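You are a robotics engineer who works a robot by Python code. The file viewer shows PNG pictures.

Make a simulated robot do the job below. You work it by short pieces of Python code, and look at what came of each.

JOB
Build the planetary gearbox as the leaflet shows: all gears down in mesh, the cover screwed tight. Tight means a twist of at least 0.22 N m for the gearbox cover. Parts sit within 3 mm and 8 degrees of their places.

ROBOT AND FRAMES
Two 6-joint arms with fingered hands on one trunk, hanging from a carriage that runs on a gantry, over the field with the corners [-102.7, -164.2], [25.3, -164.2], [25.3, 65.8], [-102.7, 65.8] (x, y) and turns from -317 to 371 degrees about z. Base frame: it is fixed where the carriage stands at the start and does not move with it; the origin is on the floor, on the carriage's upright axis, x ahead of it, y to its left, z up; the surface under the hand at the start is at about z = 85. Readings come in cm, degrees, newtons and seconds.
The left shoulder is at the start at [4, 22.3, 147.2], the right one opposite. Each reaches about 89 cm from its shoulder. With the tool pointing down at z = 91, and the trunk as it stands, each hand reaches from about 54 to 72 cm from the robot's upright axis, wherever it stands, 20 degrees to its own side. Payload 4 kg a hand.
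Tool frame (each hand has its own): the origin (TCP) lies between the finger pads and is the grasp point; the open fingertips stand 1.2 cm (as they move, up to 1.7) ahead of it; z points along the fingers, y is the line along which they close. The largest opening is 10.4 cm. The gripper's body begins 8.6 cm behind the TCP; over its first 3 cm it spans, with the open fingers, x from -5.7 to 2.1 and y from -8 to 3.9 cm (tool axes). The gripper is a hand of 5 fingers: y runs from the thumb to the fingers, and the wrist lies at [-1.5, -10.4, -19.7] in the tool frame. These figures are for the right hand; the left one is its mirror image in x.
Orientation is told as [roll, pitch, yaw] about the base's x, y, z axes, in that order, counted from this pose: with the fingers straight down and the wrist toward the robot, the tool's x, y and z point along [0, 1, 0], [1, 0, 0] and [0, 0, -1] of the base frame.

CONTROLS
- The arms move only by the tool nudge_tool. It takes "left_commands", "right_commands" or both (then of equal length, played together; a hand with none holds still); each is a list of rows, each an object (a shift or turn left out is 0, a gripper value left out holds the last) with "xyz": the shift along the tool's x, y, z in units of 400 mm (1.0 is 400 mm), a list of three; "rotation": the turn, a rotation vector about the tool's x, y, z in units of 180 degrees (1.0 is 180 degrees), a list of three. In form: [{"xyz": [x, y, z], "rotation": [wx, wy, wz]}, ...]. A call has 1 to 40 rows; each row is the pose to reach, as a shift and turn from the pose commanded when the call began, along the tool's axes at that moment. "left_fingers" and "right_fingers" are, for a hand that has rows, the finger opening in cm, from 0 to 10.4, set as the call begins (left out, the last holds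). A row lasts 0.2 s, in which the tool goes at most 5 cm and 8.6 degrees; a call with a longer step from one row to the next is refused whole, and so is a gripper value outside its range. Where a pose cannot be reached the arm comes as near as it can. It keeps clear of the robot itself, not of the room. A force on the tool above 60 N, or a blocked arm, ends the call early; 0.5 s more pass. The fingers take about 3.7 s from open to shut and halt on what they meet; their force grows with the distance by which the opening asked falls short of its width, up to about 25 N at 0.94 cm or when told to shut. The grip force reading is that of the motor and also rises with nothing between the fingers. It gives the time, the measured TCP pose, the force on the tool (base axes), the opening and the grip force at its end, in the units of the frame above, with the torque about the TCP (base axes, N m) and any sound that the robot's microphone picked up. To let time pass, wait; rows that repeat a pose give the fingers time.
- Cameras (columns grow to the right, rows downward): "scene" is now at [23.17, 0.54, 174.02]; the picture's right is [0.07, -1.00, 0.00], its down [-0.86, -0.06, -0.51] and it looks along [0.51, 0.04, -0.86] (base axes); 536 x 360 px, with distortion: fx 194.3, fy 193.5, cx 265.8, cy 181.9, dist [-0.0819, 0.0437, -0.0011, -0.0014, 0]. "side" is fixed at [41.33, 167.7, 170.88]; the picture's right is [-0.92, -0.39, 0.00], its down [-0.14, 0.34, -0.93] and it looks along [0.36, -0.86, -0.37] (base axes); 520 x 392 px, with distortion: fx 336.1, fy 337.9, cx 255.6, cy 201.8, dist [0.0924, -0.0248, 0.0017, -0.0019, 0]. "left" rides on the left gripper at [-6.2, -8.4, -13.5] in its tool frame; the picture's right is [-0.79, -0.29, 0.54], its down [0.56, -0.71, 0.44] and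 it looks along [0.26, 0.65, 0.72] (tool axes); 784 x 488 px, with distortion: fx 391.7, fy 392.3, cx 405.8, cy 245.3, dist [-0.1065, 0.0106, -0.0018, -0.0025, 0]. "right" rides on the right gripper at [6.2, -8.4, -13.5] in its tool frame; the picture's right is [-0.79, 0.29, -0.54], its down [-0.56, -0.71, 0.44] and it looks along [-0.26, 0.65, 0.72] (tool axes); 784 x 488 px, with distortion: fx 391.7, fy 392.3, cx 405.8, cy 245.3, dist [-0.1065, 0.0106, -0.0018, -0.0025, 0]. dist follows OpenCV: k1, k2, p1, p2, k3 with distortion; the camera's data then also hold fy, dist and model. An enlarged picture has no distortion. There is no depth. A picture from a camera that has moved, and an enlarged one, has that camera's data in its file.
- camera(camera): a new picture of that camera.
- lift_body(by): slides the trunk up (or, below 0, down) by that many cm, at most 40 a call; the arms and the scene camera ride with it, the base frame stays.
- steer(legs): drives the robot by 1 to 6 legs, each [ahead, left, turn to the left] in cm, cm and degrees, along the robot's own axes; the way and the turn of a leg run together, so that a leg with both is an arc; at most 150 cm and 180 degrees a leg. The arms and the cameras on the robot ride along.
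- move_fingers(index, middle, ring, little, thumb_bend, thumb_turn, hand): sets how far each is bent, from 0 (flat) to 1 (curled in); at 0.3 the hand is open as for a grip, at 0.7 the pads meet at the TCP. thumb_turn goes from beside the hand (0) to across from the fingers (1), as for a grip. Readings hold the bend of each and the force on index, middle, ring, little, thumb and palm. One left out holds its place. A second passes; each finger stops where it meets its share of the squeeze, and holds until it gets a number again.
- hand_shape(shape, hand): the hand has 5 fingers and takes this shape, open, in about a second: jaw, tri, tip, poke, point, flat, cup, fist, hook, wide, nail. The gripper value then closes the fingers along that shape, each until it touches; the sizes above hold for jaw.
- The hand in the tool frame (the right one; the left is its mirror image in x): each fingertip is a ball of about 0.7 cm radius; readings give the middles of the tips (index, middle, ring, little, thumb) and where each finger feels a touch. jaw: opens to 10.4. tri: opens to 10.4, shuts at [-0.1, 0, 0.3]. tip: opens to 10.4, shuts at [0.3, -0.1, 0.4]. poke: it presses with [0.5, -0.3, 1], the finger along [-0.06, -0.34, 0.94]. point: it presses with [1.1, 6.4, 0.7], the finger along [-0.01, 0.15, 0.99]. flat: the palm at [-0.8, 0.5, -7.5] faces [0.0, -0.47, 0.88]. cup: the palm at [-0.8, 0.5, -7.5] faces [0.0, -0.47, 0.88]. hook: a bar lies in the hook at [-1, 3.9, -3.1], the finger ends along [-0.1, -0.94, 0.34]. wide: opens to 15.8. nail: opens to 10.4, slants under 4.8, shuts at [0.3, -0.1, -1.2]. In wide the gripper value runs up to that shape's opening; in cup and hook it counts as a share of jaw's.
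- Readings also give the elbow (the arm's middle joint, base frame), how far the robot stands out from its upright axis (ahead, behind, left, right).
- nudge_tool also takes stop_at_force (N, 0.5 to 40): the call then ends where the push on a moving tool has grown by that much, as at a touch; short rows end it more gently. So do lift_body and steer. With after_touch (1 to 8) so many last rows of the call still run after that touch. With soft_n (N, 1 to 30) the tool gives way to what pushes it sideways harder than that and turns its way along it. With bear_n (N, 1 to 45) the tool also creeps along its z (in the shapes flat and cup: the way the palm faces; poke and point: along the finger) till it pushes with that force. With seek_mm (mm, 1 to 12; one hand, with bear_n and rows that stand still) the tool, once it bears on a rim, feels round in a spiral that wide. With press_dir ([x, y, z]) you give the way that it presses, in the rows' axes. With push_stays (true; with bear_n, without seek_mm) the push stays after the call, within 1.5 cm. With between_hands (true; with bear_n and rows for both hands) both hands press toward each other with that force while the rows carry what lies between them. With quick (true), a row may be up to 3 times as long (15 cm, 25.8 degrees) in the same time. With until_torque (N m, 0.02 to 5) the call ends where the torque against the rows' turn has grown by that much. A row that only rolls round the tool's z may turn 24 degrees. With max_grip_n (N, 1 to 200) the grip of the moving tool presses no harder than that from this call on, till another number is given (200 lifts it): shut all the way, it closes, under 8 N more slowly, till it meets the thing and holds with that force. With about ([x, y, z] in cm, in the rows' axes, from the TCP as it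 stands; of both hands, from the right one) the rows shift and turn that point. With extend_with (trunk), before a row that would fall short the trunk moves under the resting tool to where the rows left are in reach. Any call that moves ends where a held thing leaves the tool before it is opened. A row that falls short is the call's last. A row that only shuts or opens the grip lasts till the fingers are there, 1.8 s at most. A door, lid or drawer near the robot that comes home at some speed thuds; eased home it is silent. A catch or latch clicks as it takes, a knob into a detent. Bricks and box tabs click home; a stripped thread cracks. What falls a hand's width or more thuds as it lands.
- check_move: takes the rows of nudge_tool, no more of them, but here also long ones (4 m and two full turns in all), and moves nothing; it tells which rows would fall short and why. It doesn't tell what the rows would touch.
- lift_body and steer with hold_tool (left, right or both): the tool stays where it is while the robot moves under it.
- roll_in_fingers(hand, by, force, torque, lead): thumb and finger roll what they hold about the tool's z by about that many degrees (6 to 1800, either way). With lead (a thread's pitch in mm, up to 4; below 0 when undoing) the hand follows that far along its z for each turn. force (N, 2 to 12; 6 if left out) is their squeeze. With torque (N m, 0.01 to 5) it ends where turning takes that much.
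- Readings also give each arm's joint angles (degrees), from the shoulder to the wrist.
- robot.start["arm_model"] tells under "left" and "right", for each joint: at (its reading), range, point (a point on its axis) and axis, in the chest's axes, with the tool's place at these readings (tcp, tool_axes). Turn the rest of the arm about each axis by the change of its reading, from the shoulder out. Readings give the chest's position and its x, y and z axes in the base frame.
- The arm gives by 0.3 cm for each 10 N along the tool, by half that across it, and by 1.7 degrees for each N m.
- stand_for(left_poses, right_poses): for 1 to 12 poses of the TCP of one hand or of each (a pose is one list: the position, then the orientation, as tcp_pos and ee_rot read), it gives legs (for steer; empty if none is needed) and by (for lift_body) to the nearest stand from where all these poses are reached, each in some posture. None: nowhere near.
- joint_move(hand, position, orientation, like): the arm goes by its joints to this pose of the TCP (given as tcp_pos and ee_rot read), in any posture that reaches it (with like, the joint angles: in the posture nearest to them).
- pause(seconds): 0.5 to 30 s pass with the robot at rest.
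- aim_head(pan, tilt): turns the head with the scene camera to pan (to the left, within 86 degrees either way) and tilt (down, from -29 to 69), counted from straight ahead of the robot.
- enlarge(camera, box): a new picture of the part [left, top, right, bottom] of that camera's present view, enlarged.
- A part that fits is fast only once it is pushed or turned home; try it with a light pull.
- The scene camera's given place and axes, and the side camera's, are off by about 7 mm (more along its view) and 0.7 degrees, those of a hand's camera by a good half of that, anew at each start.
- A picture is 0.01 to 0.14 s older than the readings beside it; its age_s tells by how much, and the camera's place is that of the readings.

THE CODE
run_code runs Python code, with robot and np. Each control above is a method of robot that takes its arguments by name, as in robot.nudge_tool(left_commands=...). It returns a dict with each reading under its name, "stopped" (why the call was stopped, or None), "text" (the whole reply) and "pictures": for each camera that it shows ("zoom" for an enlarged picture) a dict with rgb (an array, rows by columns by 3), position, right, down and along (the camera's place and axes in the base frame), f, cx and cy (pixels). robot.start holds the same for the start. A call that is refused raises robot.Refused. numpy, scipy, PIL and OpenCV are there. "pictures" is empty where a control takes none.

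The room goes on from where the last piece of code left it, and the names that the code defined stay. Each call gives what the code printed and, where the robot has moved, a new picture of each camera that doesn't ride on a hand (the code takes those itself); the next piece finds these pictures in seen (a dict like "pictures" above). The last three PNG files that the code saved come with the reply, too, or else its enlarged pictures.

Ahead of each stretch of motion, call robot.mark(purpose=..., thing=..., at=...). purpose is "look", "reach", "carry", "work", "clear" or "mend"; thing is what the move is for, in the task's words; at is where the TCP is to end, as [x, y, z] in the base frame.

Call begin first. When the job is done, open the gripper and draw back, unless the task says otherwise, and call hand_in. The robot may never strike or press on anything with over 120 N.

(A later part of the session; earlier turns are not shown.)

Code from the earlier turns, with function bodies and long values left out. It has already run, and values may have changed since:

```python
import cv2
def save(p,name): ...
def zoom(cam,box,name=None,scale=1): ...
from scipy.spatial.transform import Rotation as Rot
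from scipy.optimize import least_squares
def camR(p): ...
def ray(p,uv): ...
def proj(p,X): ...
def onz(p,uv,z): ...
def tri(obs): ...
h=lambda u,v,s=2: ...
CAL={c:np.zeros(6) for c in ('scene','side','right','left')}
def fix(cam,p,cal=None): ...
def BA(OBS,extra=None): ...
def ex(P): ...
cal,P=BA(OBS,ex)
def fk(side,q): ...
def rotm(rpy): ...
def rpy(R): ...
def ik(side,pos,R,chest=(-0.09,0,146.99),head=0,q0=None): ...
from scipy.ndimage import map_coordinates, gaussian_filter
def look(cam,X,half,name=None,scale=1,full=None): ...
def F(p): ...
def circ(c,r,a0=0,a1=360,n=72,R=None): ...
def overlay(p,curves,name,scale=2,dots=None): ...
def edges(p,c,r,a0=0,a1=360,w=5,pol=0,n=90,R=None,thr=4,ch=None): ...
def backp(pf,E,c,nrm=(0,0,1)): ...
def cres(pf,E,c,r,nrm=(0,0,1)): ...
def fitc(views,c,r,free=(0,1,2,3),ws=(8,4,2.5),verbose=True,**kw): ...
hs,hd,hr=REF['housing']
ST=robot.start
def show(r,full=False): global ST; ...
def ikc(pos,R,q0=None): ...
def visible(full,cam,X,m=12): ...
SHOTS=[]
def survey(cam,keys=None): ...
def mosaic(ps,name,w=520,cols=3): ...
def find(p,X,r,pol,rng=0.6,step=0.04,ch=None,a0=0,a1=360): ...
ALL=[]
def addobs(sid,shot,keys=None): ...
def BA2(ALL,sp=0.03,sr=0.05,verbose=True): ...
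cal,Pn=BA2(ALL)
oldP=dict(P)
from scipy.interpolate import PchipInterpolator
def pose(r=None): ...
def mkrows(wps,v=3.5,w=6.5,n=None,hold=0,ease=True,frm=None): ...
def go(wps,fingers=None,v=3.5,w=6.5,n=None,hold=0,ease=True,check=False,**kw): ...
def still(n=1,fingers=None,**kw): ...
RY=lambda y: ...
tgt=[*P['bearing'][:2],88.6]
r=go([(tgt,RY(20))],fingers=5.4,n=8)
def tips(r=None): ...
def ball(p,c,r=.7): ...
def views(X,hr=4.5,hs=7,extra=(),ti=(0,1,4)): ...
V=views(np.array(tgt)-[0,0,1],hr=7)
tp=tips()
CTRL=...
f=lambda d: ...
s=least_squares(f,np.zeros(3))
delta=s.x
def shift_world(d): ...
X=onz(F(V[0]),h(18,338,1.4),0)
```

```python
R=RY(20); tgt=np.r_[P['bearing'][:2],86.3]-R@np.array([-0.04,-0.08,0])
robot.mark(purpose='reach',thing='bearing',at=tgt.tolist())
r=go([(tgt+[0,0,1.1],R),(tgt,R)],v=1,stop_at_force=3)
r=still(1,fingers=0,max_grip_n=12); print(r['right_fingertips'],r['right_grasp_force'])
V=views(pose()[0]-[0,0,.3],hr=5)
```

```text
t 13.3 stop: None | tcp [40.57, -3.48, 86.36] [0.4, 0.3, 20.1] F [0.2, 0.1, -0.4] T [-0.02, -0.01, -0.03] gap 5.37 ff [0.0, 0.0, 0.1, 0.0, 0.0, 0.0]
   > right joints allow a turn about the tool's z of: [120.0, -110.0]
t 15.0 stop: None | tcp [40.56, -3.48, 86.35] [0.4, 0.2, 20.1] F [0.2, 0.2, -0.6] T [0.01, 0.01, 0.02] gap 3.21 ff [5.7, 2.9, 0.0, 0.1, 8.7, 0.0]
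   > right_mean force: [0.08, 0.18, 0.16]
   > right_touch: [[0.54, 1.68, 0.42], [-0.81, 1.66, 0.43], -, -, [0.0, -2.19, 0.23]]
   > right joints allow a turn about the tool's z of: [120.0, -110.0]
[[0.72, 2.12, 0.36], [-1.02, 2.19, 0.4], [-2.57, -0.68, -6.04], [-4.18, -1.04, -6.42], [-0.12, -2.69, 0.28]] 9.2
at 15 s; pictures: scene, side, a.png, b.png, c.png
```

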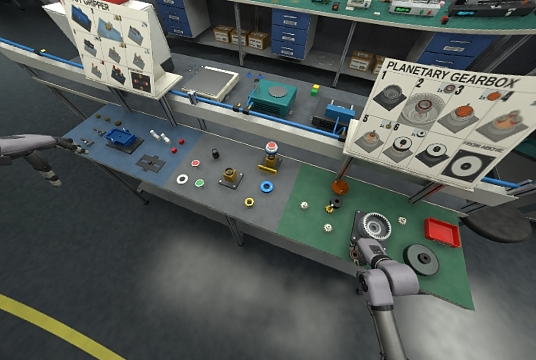

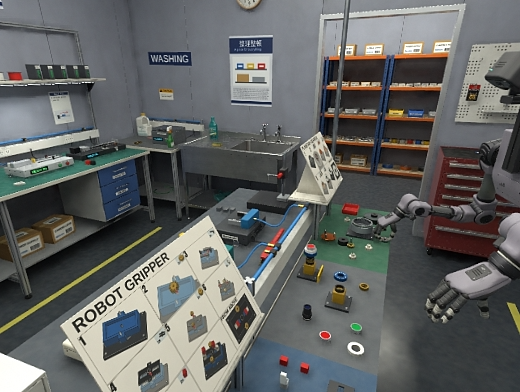

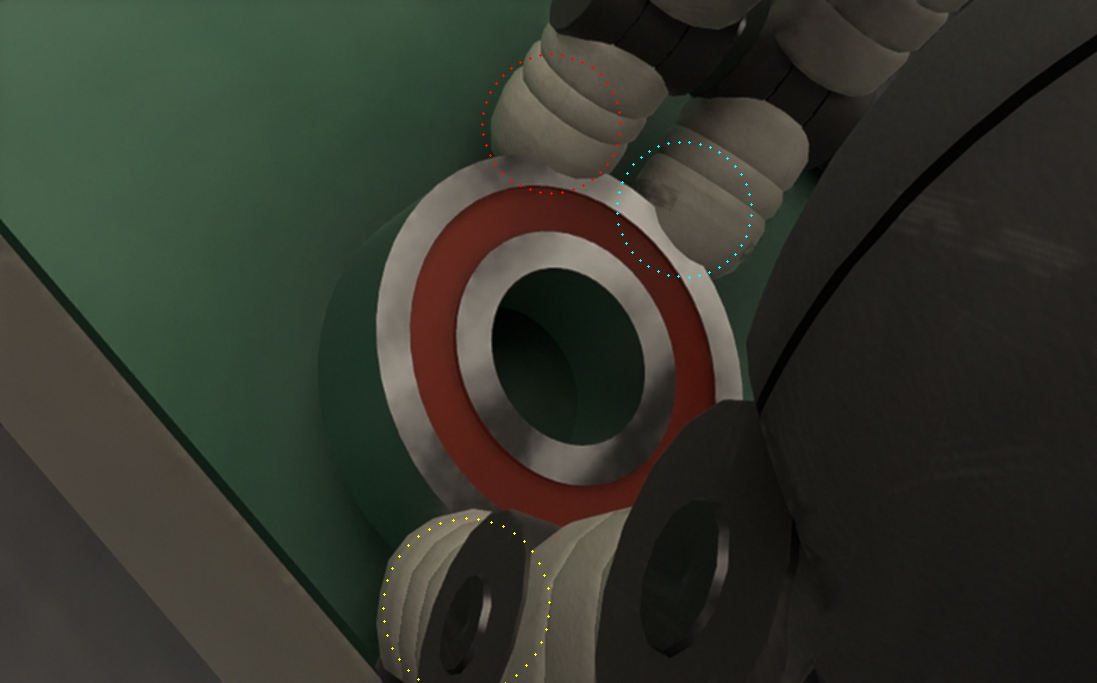

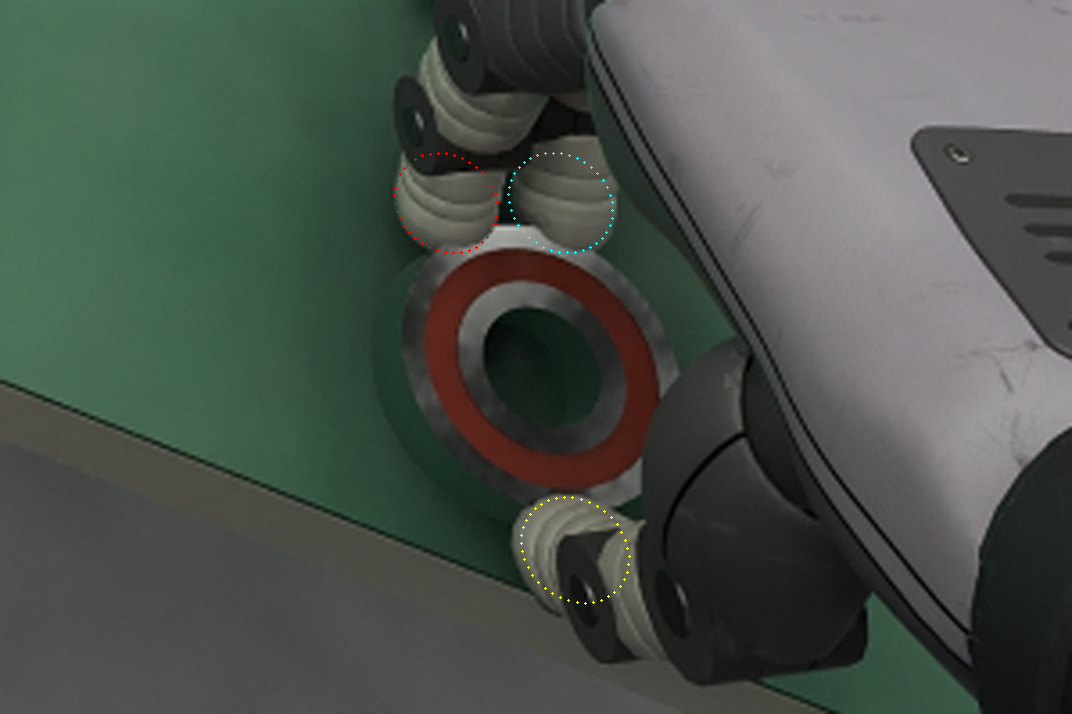

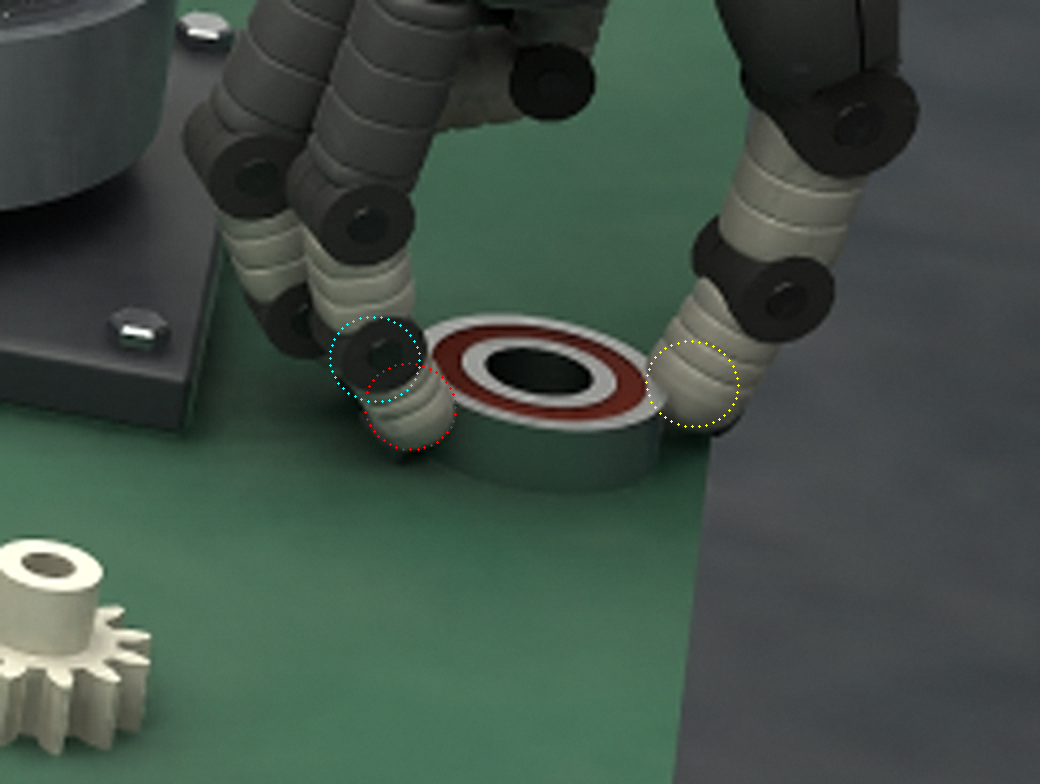

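```python
p0,Rr=pose(); tl=lambda X:(np.array(X)-p0)@Rr
x,_=fitc([V[0],V[1],V[2]],find(V[0],P['bearing'],.85,1)[0][:3],.85,pol=1,ws=(6,3)); print('bearing in tool',tl(x[:3]))
for nm,ob in {'idx DIP':[(1,(417,122)),(2,(379,355))],'idx PIP':[(1,(457,42)),(2,(367,223))],'th IP':[(0,(463,622)),(1,(577,595)),(2,(787,298))],'th MCP':[(0,(693,577)),(1,(672,510)),(2,(858,122))],'mid DIP':[(0,(763,8)),(2,(305,320))]}.items():
    X,e=tri([(F(V[i]),h(*uv,1.4 if i==0 else 2)) for i,uv in ob]); print(nm,tl(X),e)
def onplane(p,uv,c,n):
    o,d=ray(F(p),uv); return o+d*((c-o)@n)/(d@n)
for uv in [(275,345),(260,320),(237,285),(222,240),(185,140)]: print('mid back',tl(onplane(V[2],h(*uv),p0+Rr@[-1.2,0,0],Rr[:,0])))
for uv in [(760,375),(780,348),(810,300),(850,200)]: print('thumb back',tl(onplane(V[2],h(*uv),p0+Rr@[0.1,0,0],Rr[:,0])))
def rectify(p,c,half,ppc=80,R=np.eye(3)):
    s=np.arange(-half,half,1/ppc); A,B=np.meshgrid(-s,-s,indexing='ij'); X=np.array(c)+np.c_[A.ravel(),B.ravel(),0*A.ravel()]@R.T
    uv=proj(F(p),X).reshape(len(s),len(s),2).astype(np.float32)
    return cv2.remap(p['rgb'].astype(np.uint8),uv[...,0],uv[...,1],cv2.INTER_CUBIC)
ZR=P['seat'][2]+2.52
def polar(p,c,rs,angs,R=np.eye(3),ch=None):
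    g=p['rgb'].astype(float); g=g.mean(2) if ch is None else g@np.array(ch,float); a=np.radians(angs)
    X=np.array(c)+np.stack([np.outer(rs,np.cos(a)),np.outer(rs,np.sin(a)),np.zeros((len(rs),len(a)))],-1).reshape(-1,3)@R.T
    uv=proj(F(p),X); return map_coordinates(g,[uv[:,1],uv[:,0]],order=1).reshape(len(rs),len(a))
ang=np.arange(0,360,.25); rs=np.arange(4.1,5.0,.05)
for p in (hr,hs,SHOTS[6]['housing']):
    c=find(p,P['seat'],2.01,1)[0]; G=polar(p,[c[0],c[1],ZR],rs,ang); A=(G*np.exp(1j*np.radians(ang)*36)).mean(1)
    print(np.abs(A).round(0),(np.degrees(np.angle(A[8]))/36).round(2))
print(rs)
```

```text
fit [40.453, -3.728, 86.22, 0.844] n [89, 45, 90] med 0.15
bearing in tool [-0.2  -0.19  0.13]
idx DIP [ 1.48  2.99 -0.96] [0.03, 0.03]
idx PIP [ 1.76  3.55 -3.47] [0.07, 0.07]
th IP [ 0.84 -3.64 -1.79] [0.07, 0.08, 0.03]
th MCP [ 1.11 -3.79 -5.24] [0.4, 0.72, 0.36]
mid DIP [-0.37  3.78 -0.85] [0.21, 0.21]
mid back [-1.2   3.79  0.26]
mid back [-1.2   4.09 -0.2 ]
mid back [-1.2   4.55 -0.84]
mid back [-1.2   4.89 -1.67]
mid back [-1.2   5.72 -3.49]
thumb back [ 0.1  -3.67 -0.02]
thumb back [ 0.1  -3.92 -0.53]
thumb back [ 0.1  -4.28 -1.42]
thumb back [ 0.1  -4.66 -3.26]
[ 1.  1.  1.  6. 15. 27. 39. 44. 47. 49. 50. 50. 49. 42. 27. 11.  1.  0.  0.] 4.93
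[ 1.  1.  1.  3. 13. 28. 40. 46. 49. 51. 53. 54. 54. 50. 33. 13.  1.  0.  0.] 4.97
[ 2.  1.  2.  8. 15. 21. 28. 35. 38. 39. 41. 42. 38. 29. 20. 12.  4.  0.  0.] 4.98
[4.1  4.15 4.2  4.25 4.3  4.35 4.4  4.45 4.5  4.55 4.6  4.65 4.7  4.75 4.8  4.85 4.9  4.95 5.  ]
at 15 s; pictures: none, as the robot has not moved
```

```python
print(ST['right_bend'])
r=show(robot.move_fingers(middle=0.02,hand='right')); print(r['right_fingertips'],r['right_bend'],r['right_grasp_force'])
V=views(pose()[0]-[0,0,.3],hr=5,hs=11)
p0,Rr=pose()
x,_=fitc([V[0],V[1],V[2]],find(V[0],P['bearing'],.85,1)[0][:3],.85,pol=1,ws=(6,3)); print('bearing in tool',tl(x[:3]))
```

```text
[0.59, 0.59, 0.98, 0.98, 0.57, 1.0]
t 16.3 stop: None | tcp [40.47, -3.55, 86.47] [0.2, 0.1, 20.2] F [-3.6, 0.0, 3.3] T [0.0, -0.13, -0.05] gap 3.36 ff [7.3, 5.2, 0.1, 0.0, 7.4, 0.0]
   > right_mean force: [-0.95, -0.23, 1.79]
   > right_touch: [[0.62, 1.77, 0.54], [-1.1, 4.62, 0.8], -, -, [-0.01, -1.97, 0.3]]
[[0.67, 2.24, 0.49], [-0.93, 3.89, 0.61], [-2.58, -0.74, -6.31], [-4.28, -1.07, -6.74], [-0.08, -2.52, 0.34]] [0.58, 0.44, 1.0, 1.0, 0.57, 1.0] 9.8
  fit [40.593, -3.725, 86.235, 0.844] n [90, 74, 90] med 0.32
bearing in tool [-0.21  0.06  0.23]
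at 16 s; pictures: scene, side, a.png, b.png, c.png
```

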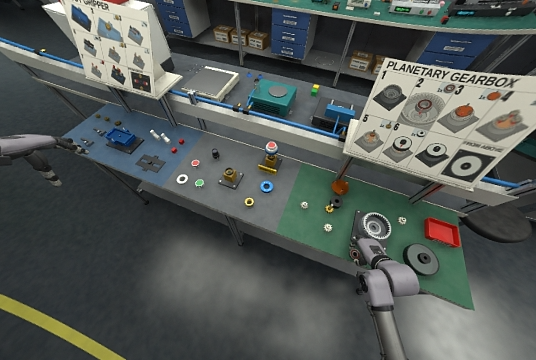

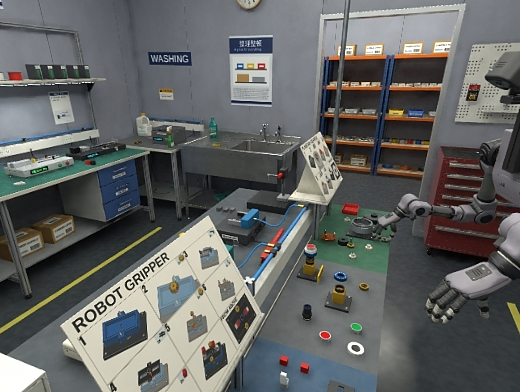

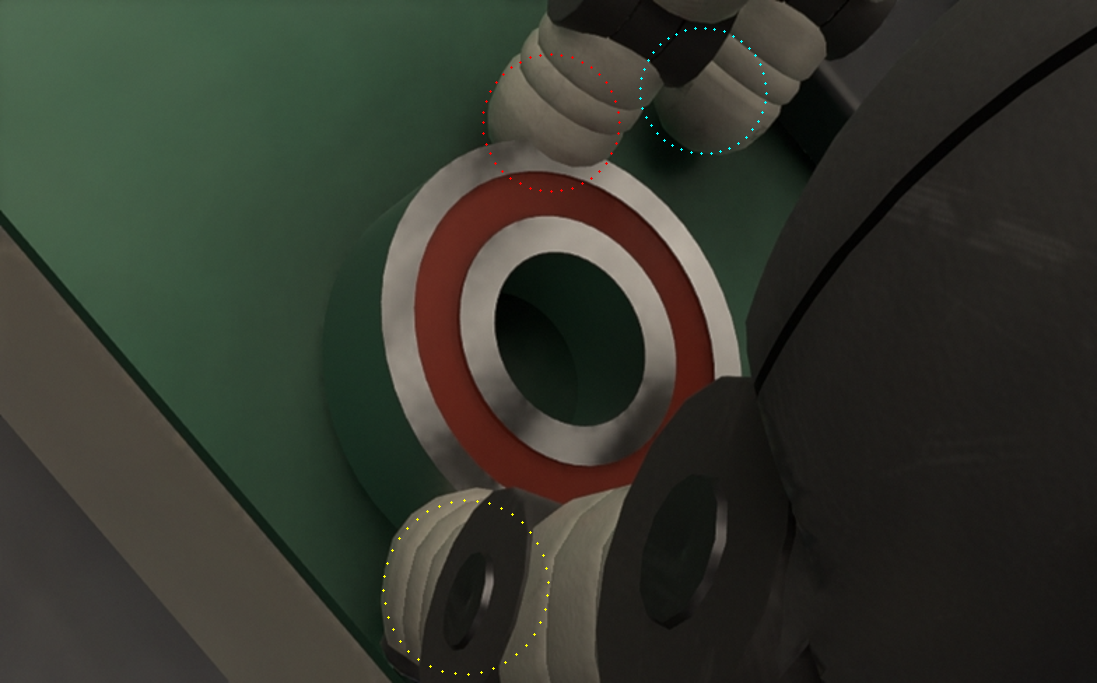

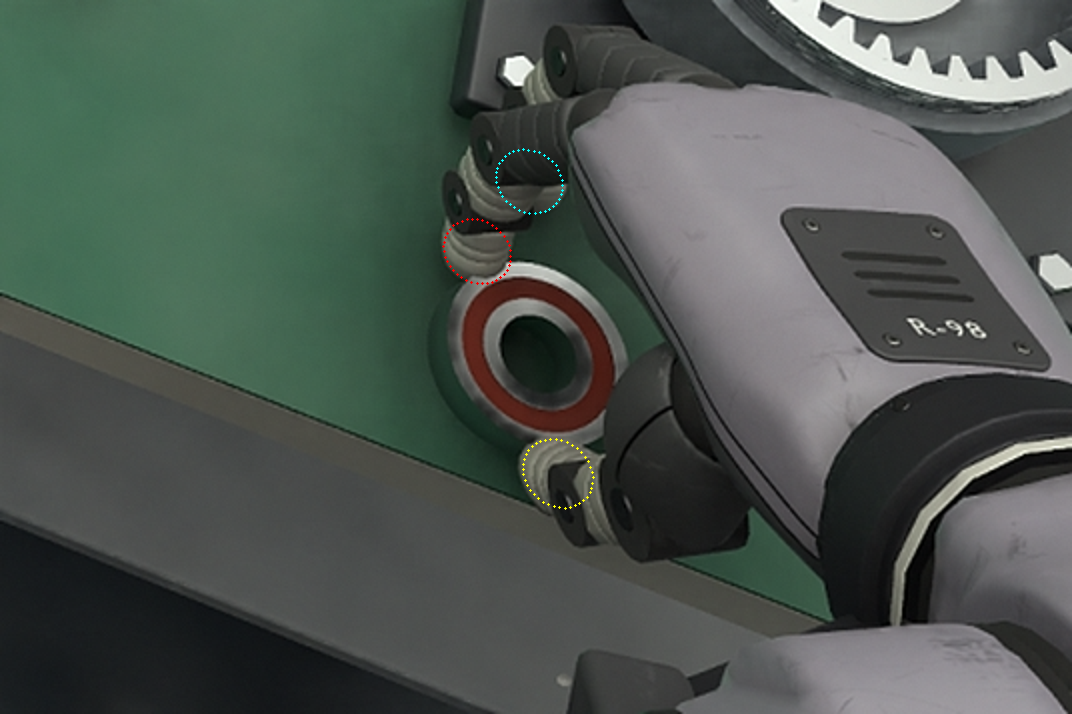

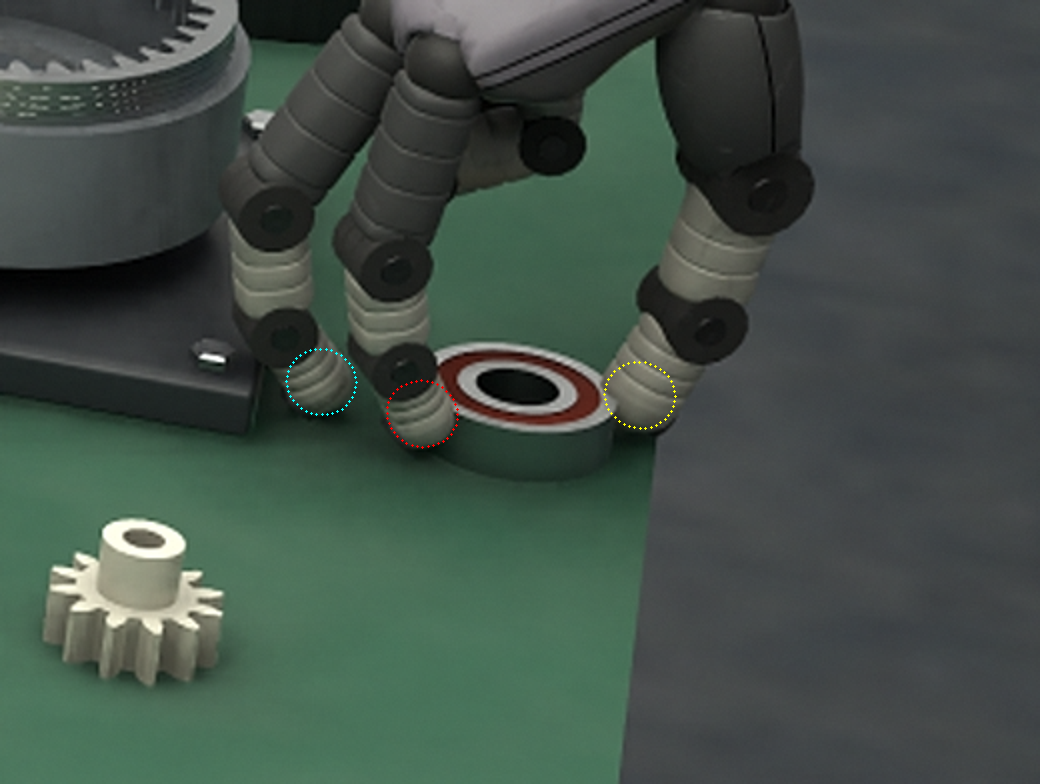

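```python
p0,Rr=pose()
robot.mark(purpose='carry',thing='bearing',at=[41,-3.7,93.5])
r=go([(p0+[-.3,-.1,1.2],None),([41,-3.7,93.5],None)],v=2); print(r['right_fingertips'],r['right_bend'],r['right_grasp_force'])
V=views(pose()[0]-[0,0,.3],hr=5,hs=14)
```

```text
t 18.0 stop: None | tcp [41.09, -3.58, 93.44] [0.3, 0.2, 20.2] F [-0.4, -0.4, 0.0] T [-0.02, -0.01, -0.01] gap 3.36 ff [7.2, 0.0, 0.0, 0.0, 7.5, 0.0]
   > right_touch: [[0.6, 1.86, 0.48], -, -, -, [0.02, -2.0, 0.38]]
   > right joints allow a turn about the tool's z of: [110.0, -100.0]
[[0.71, 2.26, 0.51], [-0.96, 6.21, 0.46], [-2.58, -0.74, -6.31], [-4.28, -1.07, -6.74], [-0.08, -2.52, 0.34]] [0.58, 0.28, 1.0, 1.0, 0.53, 1.0] 7.1
at 18 s; pictures: scene, side, a.png, b.png, c.png
```

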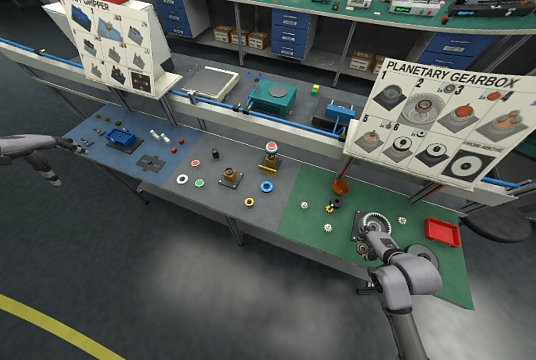

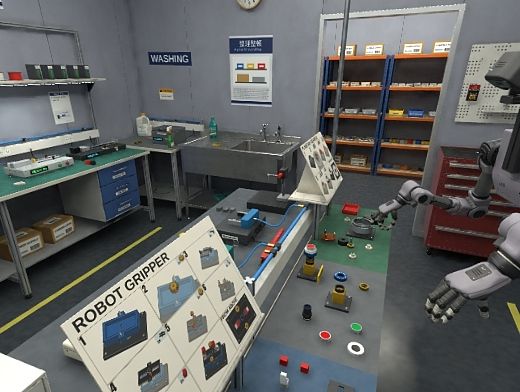

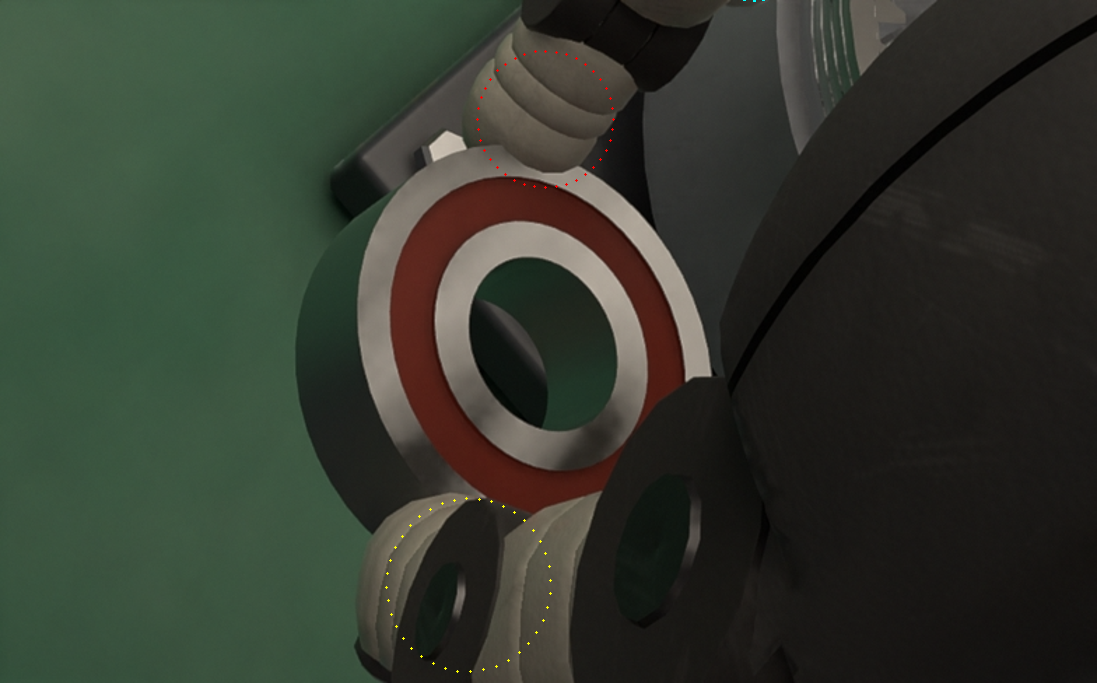

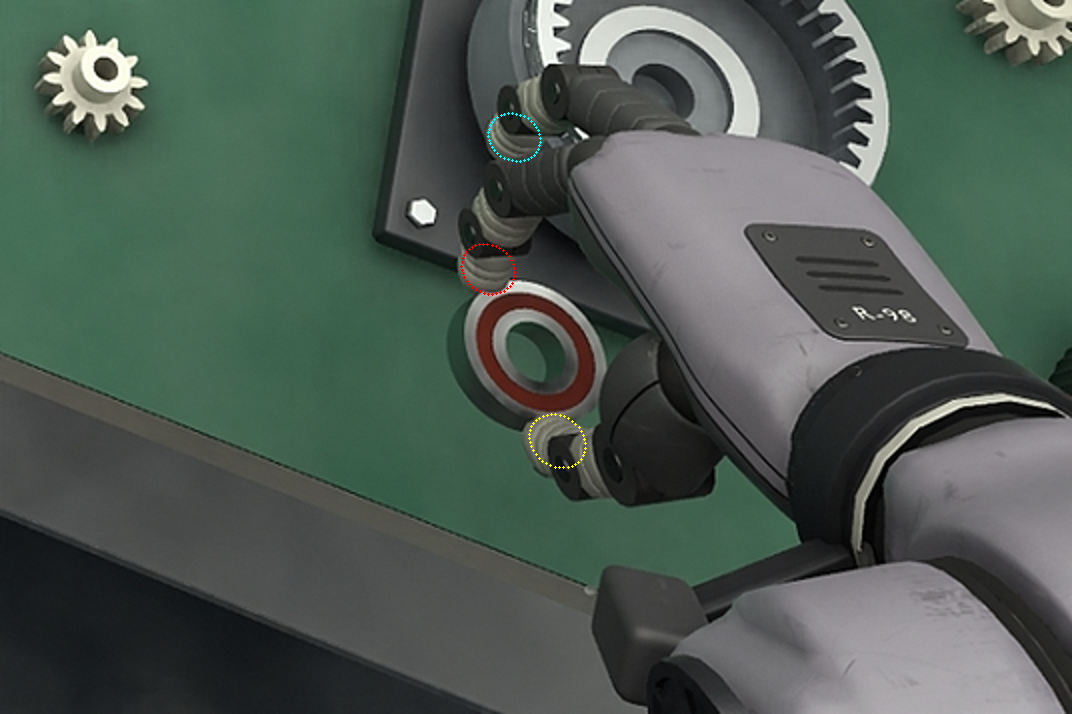

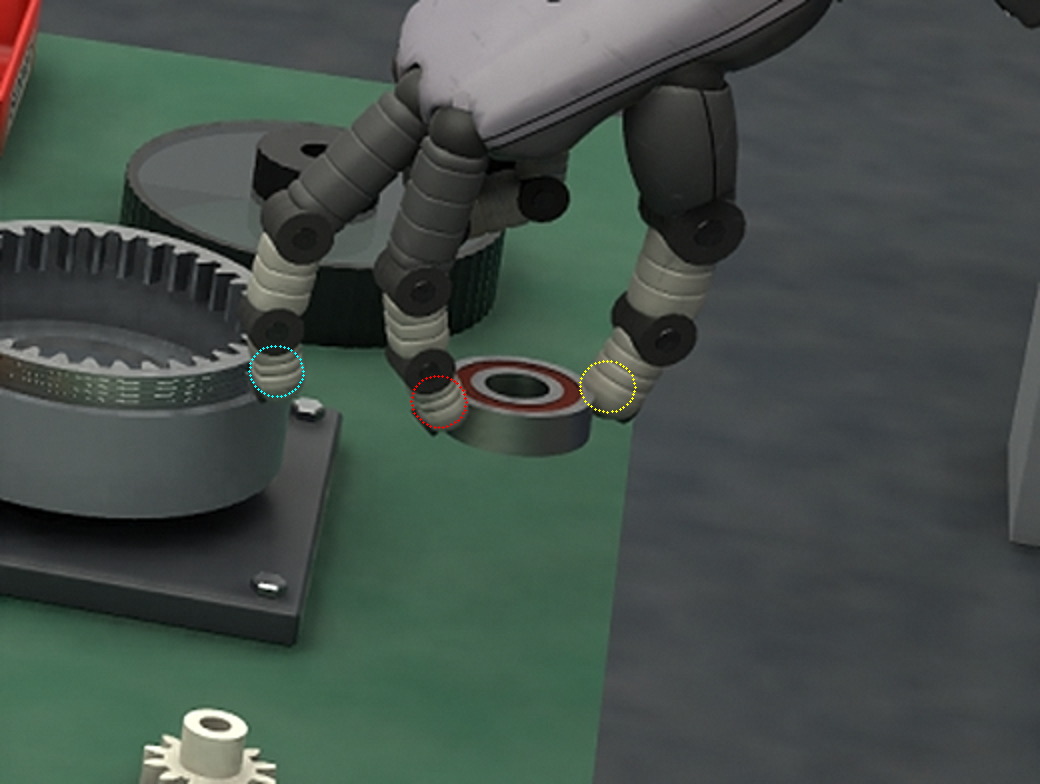

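```python
r=robot.camera(camera='right'); print(r['text']); print([k for k in r])
def Rn(t): return Rot.from_rotvec(np.radians([t[0],t[1],0])).as_matrix()
def fitbody(items,x0,ws=(8,4,2.5),free=(0,1,2,3,4),verbose=True):
    """items: (pic, dz, r, opts[, (dx,dy)]); body pose x=(x,y,z,tilt about x,tilt about y)"""
    x=np.array(x0,float); free=list(free); Fs=[F(it[0]) for it in items]
    off=[np.array([*(it[4] if len(it)>4 else (0,0)),it[1]],float) for it in items]
    for w in ws:
        R=Rn(x[3:]); Es=[edges(it[0],x[:3]+R@o,it[2],w=w*(1 if it[0]['cam']=='right' else .6)+.5,R=R,**{'n':50,**it[3]}) for it,o in zip(items,off)]
        def f(y,split=False):
            xx=x.copy(); xx[free]=y; R=Rn(xx[3:])
            L=[cres(pf,E,xx[:3]+R@o,it[2],R[:,2]) if len(E) else np.zeros(0) for pf,E,it,o in zip(Fs,Es,items,off)]
            return L if split else np.concatenate(L)
        s=least_squares(f,x[free],loss='cauchy',f_scale=0.5*max(1,w/3)); x[free]=s.x
    if verbose: print('  body',x.round(3).tolist(),[(len(e),round(float(np.median(np.abs(e))),2) if len(e) else None) for e in f(s.x,True)])
    return x
RED=(1,-.5,-.5)
p=SHOTS[3]['bearing']; c=find(p,P['bearing'],.85,1)[0]
for rr,pol in ((1.2,1),(1.68,-1)): fitc([p],c[:3],rr,free=(0,1,3),pol=pol,ch=RED)
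def fitbear(V,guess):
    g=np.array(guess,float)
    c,_=tri([(F(p),proj(F(p),find(p,g,1.2,1,ch=RED)[0][:3])[0]) for p in V])
    it=[]
    for p in V: it+=[(p,0,1.2,dict(pol=1,ch=RED,thr=2)),(p,0,1.67,dict(pol=-1,ch=RED,thr=2)),(p,0,.844,dict(pol=1))]
    return fitbody(it,[*c,0,0],ws=(12,8,4,2.5))
p0,Rr=pose(); xb=fitbear(V,p0+Rr@[-.2,0,.25]); print(tl(xb[:3])); fitbear(V[1:],xb[:3]);
```

```text
taken
['stopped', 'text', 'taken', 'pictures']
  fit [40.54, -3.517, 86.255, 1.21] n [90] med 0.1
  fit [40.545, -3.516, 86.255, 1.669] n [90] med 0.09
  body [41.023, -3.63, 93.083, 0.488, 1.452] [(50, 0.84), (37, 0.37), (49, 0.22), (50, 0.25), (50, 0.31), (35, 0.16), (50, 0.32), (45, 0.28), (50, 0.45)]
[-0.03 -0.08  0.36]
  body [41.043, -3.626, 93.094, 0.688, 1.888] [(50, 0.09), (50, 0.18), (36, 0.15), (50, 0.16), (45, 0.25), (50, 0.28)]
at 18 s; pictures: none, as the robot has not moved
```

```python
def held(x,yaw=0):
    """pose of a held body in the tool frame"""
    p0,Rr=pose(); return Rr.T@(x[:3]-p0),Rr.T@Rn(x[3:5])@Rot.from_euler('z',yaw,degrees=True).as_matrix()
def Rz(a): return Rot.from_euler('z',a,degrees=True).as_matrix()
def tcp_for(hb,X,yaw=0):
    R=Rz(yaw)@hb[1].T; return np.array(X)-R@hb[0],R
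hb=held(xb); S=P['seat'].copy()
tp_,R=tcp_for(hb,[S[0],S[1],93.0]); print(tp_,rpy(R))
robot.mark(purpose='carry',thing='bearing',at=tp_.tolist())
r=go([((p0+tp_)/2+[0,0,1.3],None),(tp_,R)],v=2.5); print(r['right_fingertips'],r['right_bend'],r['right_grasp_force'])
if r['right_bend'][1]>0.12:
    r=show(robot.move_fingers(middle=0.02,hand='right')); print(r['right_fingertips'],r['right_bend'],r['right_grasp_force'])
V=views(pose()[0]-[0,0,1.5],hr=7,hs=10)
p0,Rr=pose(); xb=fitbear(V,p0+Rr@hb[0]); print(tl(xb[:3]))
```

```text
[52.7  -8.15 93.36] [-0.66 -0.99 20.21]
t 19.9 stop: None | tcp [52.78, -8.32, 93.25] [-0.8, -1.1, 20.0] F [-0.4, -0.4, -1.0] T [0.02, -0.02, -0.02] gap 3.36 ff [7.1, 0.0, 0.0, 0.1, 7.3, 0.0]
   > right_touch: [[0.63, 1.78, 0.47], -, -, -, [0.02, -2.01, 0.25]]
   > right joints allow a turn about the tool's z of: [120.0, -100.0]
[[0.71, 2.26, 0.51], [-0.96, 6.21, 0.46], [-2.58, -0.74, -6.31], [-4.28, -1.07, -6.74], [-0.08, -2.52, 0.34]] [0.58, 0.28, 1.0, 1.0, 0.53, 1.0] 7.4
t 20.9 stop: None | tcp [52.74, -8.29, 93.24] [-0.8, -1.1, 20.0] F [-0.2, -0.3, -1.0] T [0.01, 0.0, 0.02] gap 3.36 ff [7.1, 0.0, 0.1, 0.0, 7.4, 0.1]
   > right_mean force: [-0.17, 0.09, -0.62]
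   > right_touch: [[0.64, 1.84, 0.5], -, -, -, [0.05, -2.07, 0.34]]
[[0.71, 2.26, 0.51], [-1.0, 8.45, -0.39], [-2.58, -0.74, -6.31], [-4.28, -1.07, -6.74], [-0.08, -2.52, 0.34]] [0.58, 0.16, 1.0, 1.0, 0.5, 1.0] 7.7
  body [52.593, -8.333, 93.081, -0.064, 0.012] [(48, 0.15), (38, 0.46), (22, 0.54), (50, 0.63), (50, 0.42), (14, 0.65), (50, 0.52), (46, 0.38), (50, 0.7)]
[ 0.01 -0.16  0.16]
at 21 s; pictures: scene, side, a.png, b.png, c.png
```

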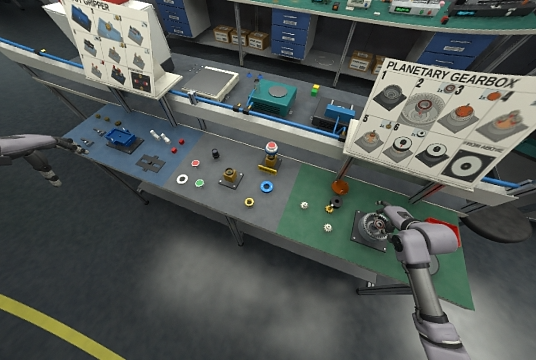

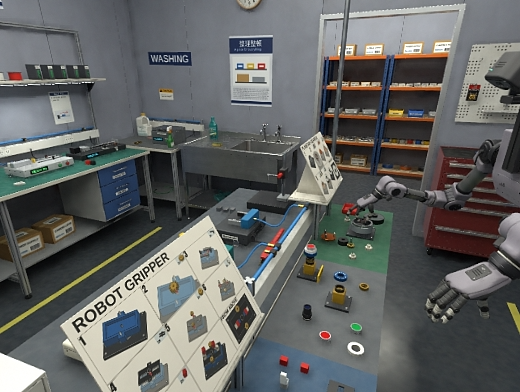

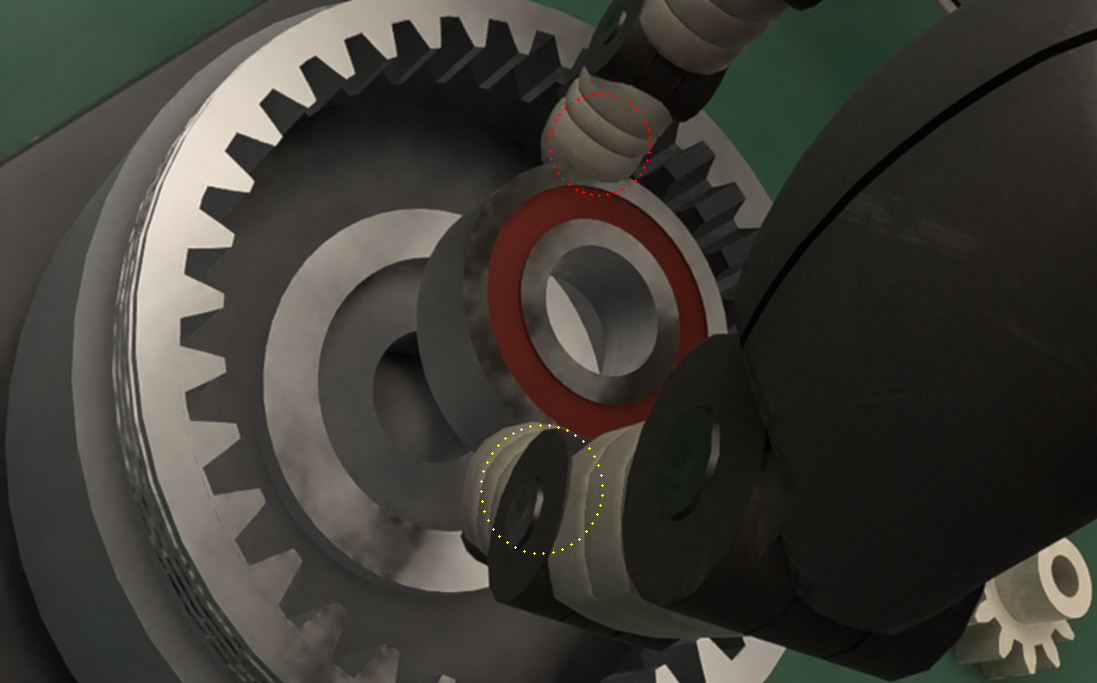

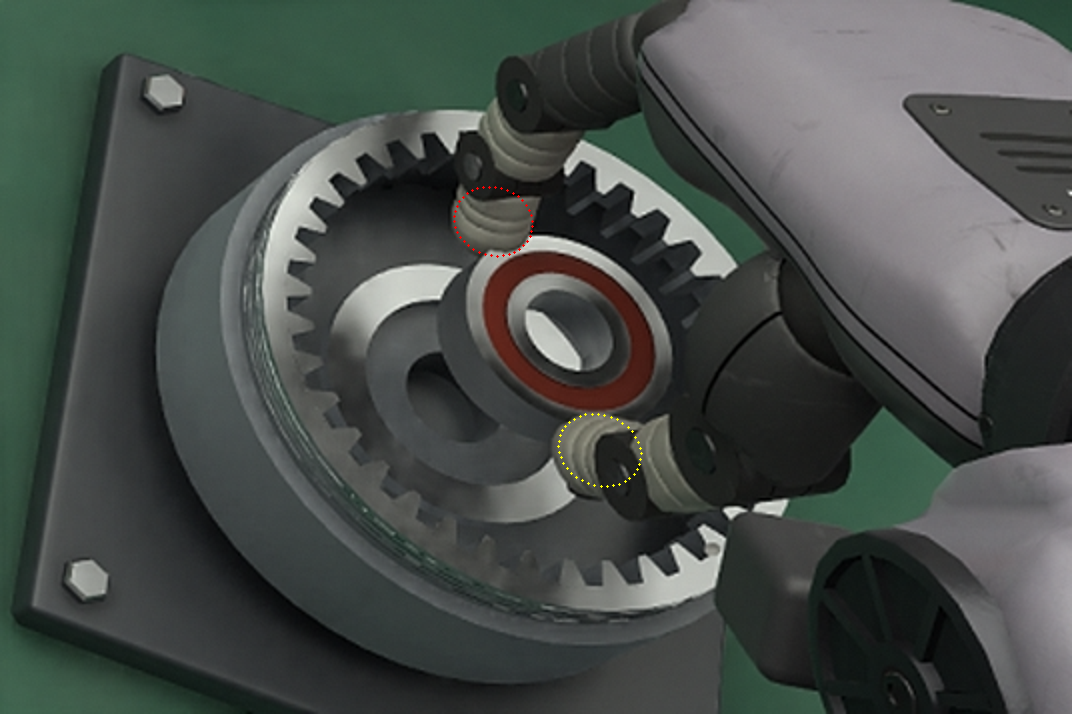

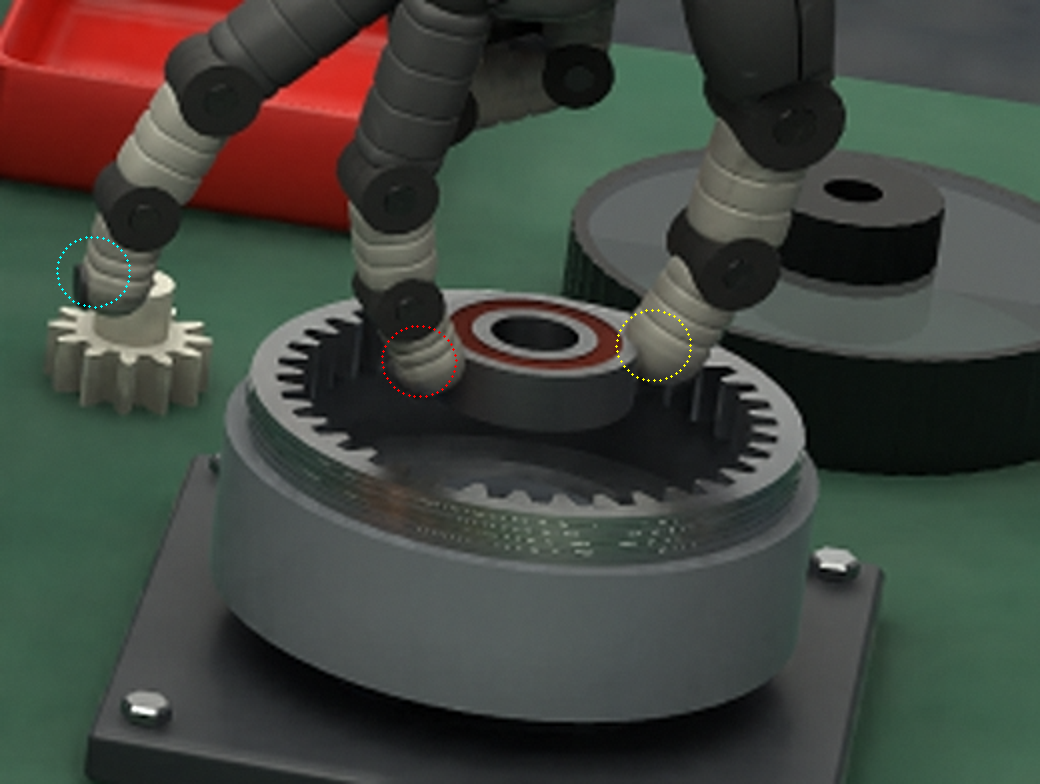

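```python
def mcirc(z,r,a0=0,a1=360,n=60,c=(0,0)):
    X=circ([0,0,0],1,a0,a1,n); return X*r+[c[0],c[1],z],X
def mgear(z,N,prof,phase=0,inner=False,tip=True,root=None):
    """prof: [(r, half width cm)] from root to tip; normals point out of the material"""
    X=[];Nn=[]
    for (r0,w0),(r1,w1) in zip(prof[:-1],prof[1:]):
        for t in (.25,.5,.75):
            for sg in (1,-1):
                n=np.array([-(w1-w0)*np.sign(r1-r0),sg*abs(r1-r0),0]); X.append([r0+(r1-r0)*t,sg*(w0+(w1-w0)*t),z]); Nn.append(n/np.linalg.norm(n))
    s=-1 if inner else 1
    if tip: X.append([prof[-1][0],0,z]); Nn.append([s,0,0])
    if root: d=Rz(180/N)[:,0]; X.append(d*root+[0,0,z]); Nn.append(s*d)
    X=np.array(X,float);Nn=np.array(Nn,float)
    return np.concatenate([X@Rz(phase+360/N*k).T for k in range(N)]),np.concatenate([Nn@Rz(phase+360/N*k).T for k in range(N)])
def gray(p,ch=None):
    key=('g',ch)
    if key not in p:
        g=p['rgb'].astype(float); g=g.mean(2) if ch is None else g@np.array(ch,float); p[key]=gaussian_filter(g,0.8)
    return p[key]
def medges(p,pf,X,N,T,w,pol,ch=None,thr=2):
    g=gray(p,ch); uv=proj(pf,X); t=proj(pf,X+T*.01)-uv; out=proj(pf,X+N*.01)-uv
    nn=np.c_[t[:,1],-t[:,0]]; nn/=np.linalg.norm(nn,axis=1)[:,None]; nn*=np.sign((nn*out).sum(1))[:,None]
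    s=np.arange(-w,w+.01,.25); L=uv[:,None]+s[None,:,None]*nn[:,None]
    d=np.gradient(map_coordinates(g,[L[...,1],L[...,0]],order=3,prefilter=False,mode='nearest'),s,axis=1); d=np.abs(d) if pol==0 else d*pol
    i=d.argmax(1); k=np.arange(len(i)); ok=(i>0)&(i<len(s)-1)&(d[k,i]>thr)&(uv.min(1)>w)&(uv[:,0]<g.shape[1]-w-1)&(uv[:,1]<g.shape[0]-w-1); i=np.clip(i,1,len(s)-2)
    e=s[i]+.125*(d[k,i-1]-d[k,i+1])/(d[k,i-1]-2*d[k,i]+d[k,i+1]-1e-9)
    return ok,uv+nn*e[:,None],nn
def BR(x): return Rn(x[3:5])@Rz(x[5])
def fitmodel(items,x0,free=(0,1,2,3,4,5),ws=(.15,.08,.04,.03),prior=None,verbose=True,tag=''):
    """items: (pic,(X,N[,T]),pol,ch). ws in cm."""
    x=np.array(x0,float); x00=x.copy(); free=list(free); Fs=[F(it[0]) for it in items]
    for w in ws:
        R=BR(x); Es=[]
        for pf,(p,m,pol,ch) in zip(Fs,items):
            ppc=pf['f']/((x[:3]-pf['position'])@pf['along']); T=m[2] if len(m)>2 else np.cross([0,0,1.],m[1])
            Es.append(medges(p,pf,m[0]@R.T+x[:3],m[1]@R.T,T@R.T,max(1.5,w*ppc),pol,ch)+(max(.4,w*ppc*.25),))
        def f(y,split=False):
            xx=x.copy(); xx[free]=y; R=BR(xx)
            L=[((proj(pf,it[1][0][ok]@R.T+xx[:3])-E[ok])*nn[ok]).sum(1)/(1 if split else sc) if ok.any() else np.zeros(0) for pf,it,(ok,E,nn,sc) in zip(Fs,items,Es)]
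            if split: return L
            return np.concatenate(L+([np.tile(((xx-x00)/np.array(prior))[free]/3,9)] if prior is not None else []))
        s=least_squares(f,x[free],loss='cauchy'); x[free]=s.x
    if verbose: print('  ',tag,x.round(3).tolist(),[f"{(np.abs(e)<.7).sum()}/{len(it[1][0])}:{np.median(np.abs(e)) if len(e) else 9:.2f}" for e,it in zip(f(s.x,True),items)])
    return x
def F(p):
    q=fix(p['cam'],{k:v for k,v in p.items() if isinstance(k,str)}); q['position']=q['position']+p.get('shift',0); return q
# ring tooth profile from the reference picture
c=find(hr,P['seat'],2.01,1)[0]; rs=np.arange(4.2,4.9,.05); G=polar(hr,[c[0],c[1],ZR],rs,ang).reshape(len(rs),36,-1).mean(1)
lo,hi=G[0].mean(),G[-1].mean(); print([(round(a,2),round(float((g.mean()-lo)/(hi-lo)*a*np.radians(5)),3)) for a,g in zip(rs,G)])
p=SHOTS[0]['sun']; c=find(p,P['sun top'],.4,-1)[0]; ZT=P['P1'][2]-2.4; rs=np.arange(1.1,1.85,.05); G=polar(p,[c[0],c[1],ZT+1.2],rs,ang,ch=(1,0,0)).reshape(len(rs),12,-1).mean(1)
lo,hi=G[-1].mean(),G[0].mean(); print([(round(a,2),round(float((g.mean()-lo)/(hi-lo)*a*np.radians(15)),3)) for a,g in zip(rs,G)])
```

```text
[(np.float64(4.2), 0.0), (np.float64(4.25), 0.012), (np.float64(4.3), 0.042), (np.float64(4.35), 0.077), (np.float64(4.4), 0.116), (np.float64(4.45), 0.137), (np.float64(4.5), 0.155), (np.float64(4.55), 0.173), (np.float64(4.6), 0.19), (np.float64(4.65), 0.207), (np.float64(4.7), 0.223), (np.float64(4.75), 0.262), (np.float64(4.8), 0.322), (np.float64(4.85), 0.387), (np.float64(4.9), 0.428)]
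[(np.float64(1.1), 0.288), (np.float64(1.15), 0.313), (np.float64(1.2), 0.195), (np.float64(1.25), 0.187), (np.float64(1.3), 0.187), (np.float64(1.35), 0.188), (np.float64(1.4), 0.189), (np.float64(1.45), 0.181), (np.float64(1.5), 0.163), (np.float64(1.55), 0.139), (np.float64(1.6), 0.125), (np.float64(1.65), 0.104), (np.float64(1.7), 0.081), (np.float64(1.75), -0.001), (np.float64(1.8), 0.0)]
at 21 s; pictures: none, as the robot has not moved
```

```python
RINGP=[(4.75,.243),(4.33,.093)]; GEARP=[(1.22,.187),(1.44,.185),(1.72,.073)]
RPH=4.96
MR=mgear(0,36,RINGP,RPH,inner=True,tip=False,root=4.82)
C0=np.array([S[0],S[1],ZR])
def register(p,seat=False,verbose=True):
    p['shift']=np.zeros(3); pf=F(p); az=np.degrees(np.arctan2(*(C0-pf['position'])[1::-1]))
    it=[(p,MR,-1,None),(p,mcirc(0,5.356,az-80,az+80),-1,None)]
    if seat and p['cam']!='side': it+=[(p,mcirc(-2.52,2.81),-1,None),(p,mcirc(-2.52,2.01),1,None)]
    x=fitmodel(it,[*C0,0,0,0],free=(0,1,2),prior=[.03]*6,verbose=False); p['shift']=C0-x[:3]
    if verbose: print('  reg',p['cam'],p['shift'].round(3).tolist())
    return p
def fitbear(V,guess,tilt=(0,0)):
    it=[]
    for p in V: it+=[(p,mcirc(0,1.21),1,RED),(p,mcirc(0,1.669),-1,RED),(p,mcirc(0,.844),1,None)]
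    return fitmodel(it,[*guess,*tilt,0],free=(0,1,2,3,4),ws=(.22,.12,.06,.03),tag='bearing')
for p in V: register(p,True)
xb=fitbear(V,xb[:3]); print(tl(xb[:3]),xb[:2]-S[:2])
overlay(V[0],[MR[0]+C0,circ(S,2.01),circ(xb[:3],1.669),circ(xb[:3]-[0,0,1.2],2)],'a.png',1.5)
```

```text
reg right [0.046, 0.053, -0.042]
  reg scene [-0.033, 0.077, -0.008]
  reg side [0.011, 0.043, -0.105]
   bearing [52.647, -8.284, 93.0, 0.162, 0.349, 0.0] ['48/60:0.34', '43/60:0.15', '24/60:0.44', '60/60:0.17', '55/60:0.18', '18/60:0.23', '58/60:0.20', '50/60:0.25', '60/60:0.13']
[ 0.04 -0.09  0.24] [ 0.   -0.08]
at 21 s; pictures: a.png
```

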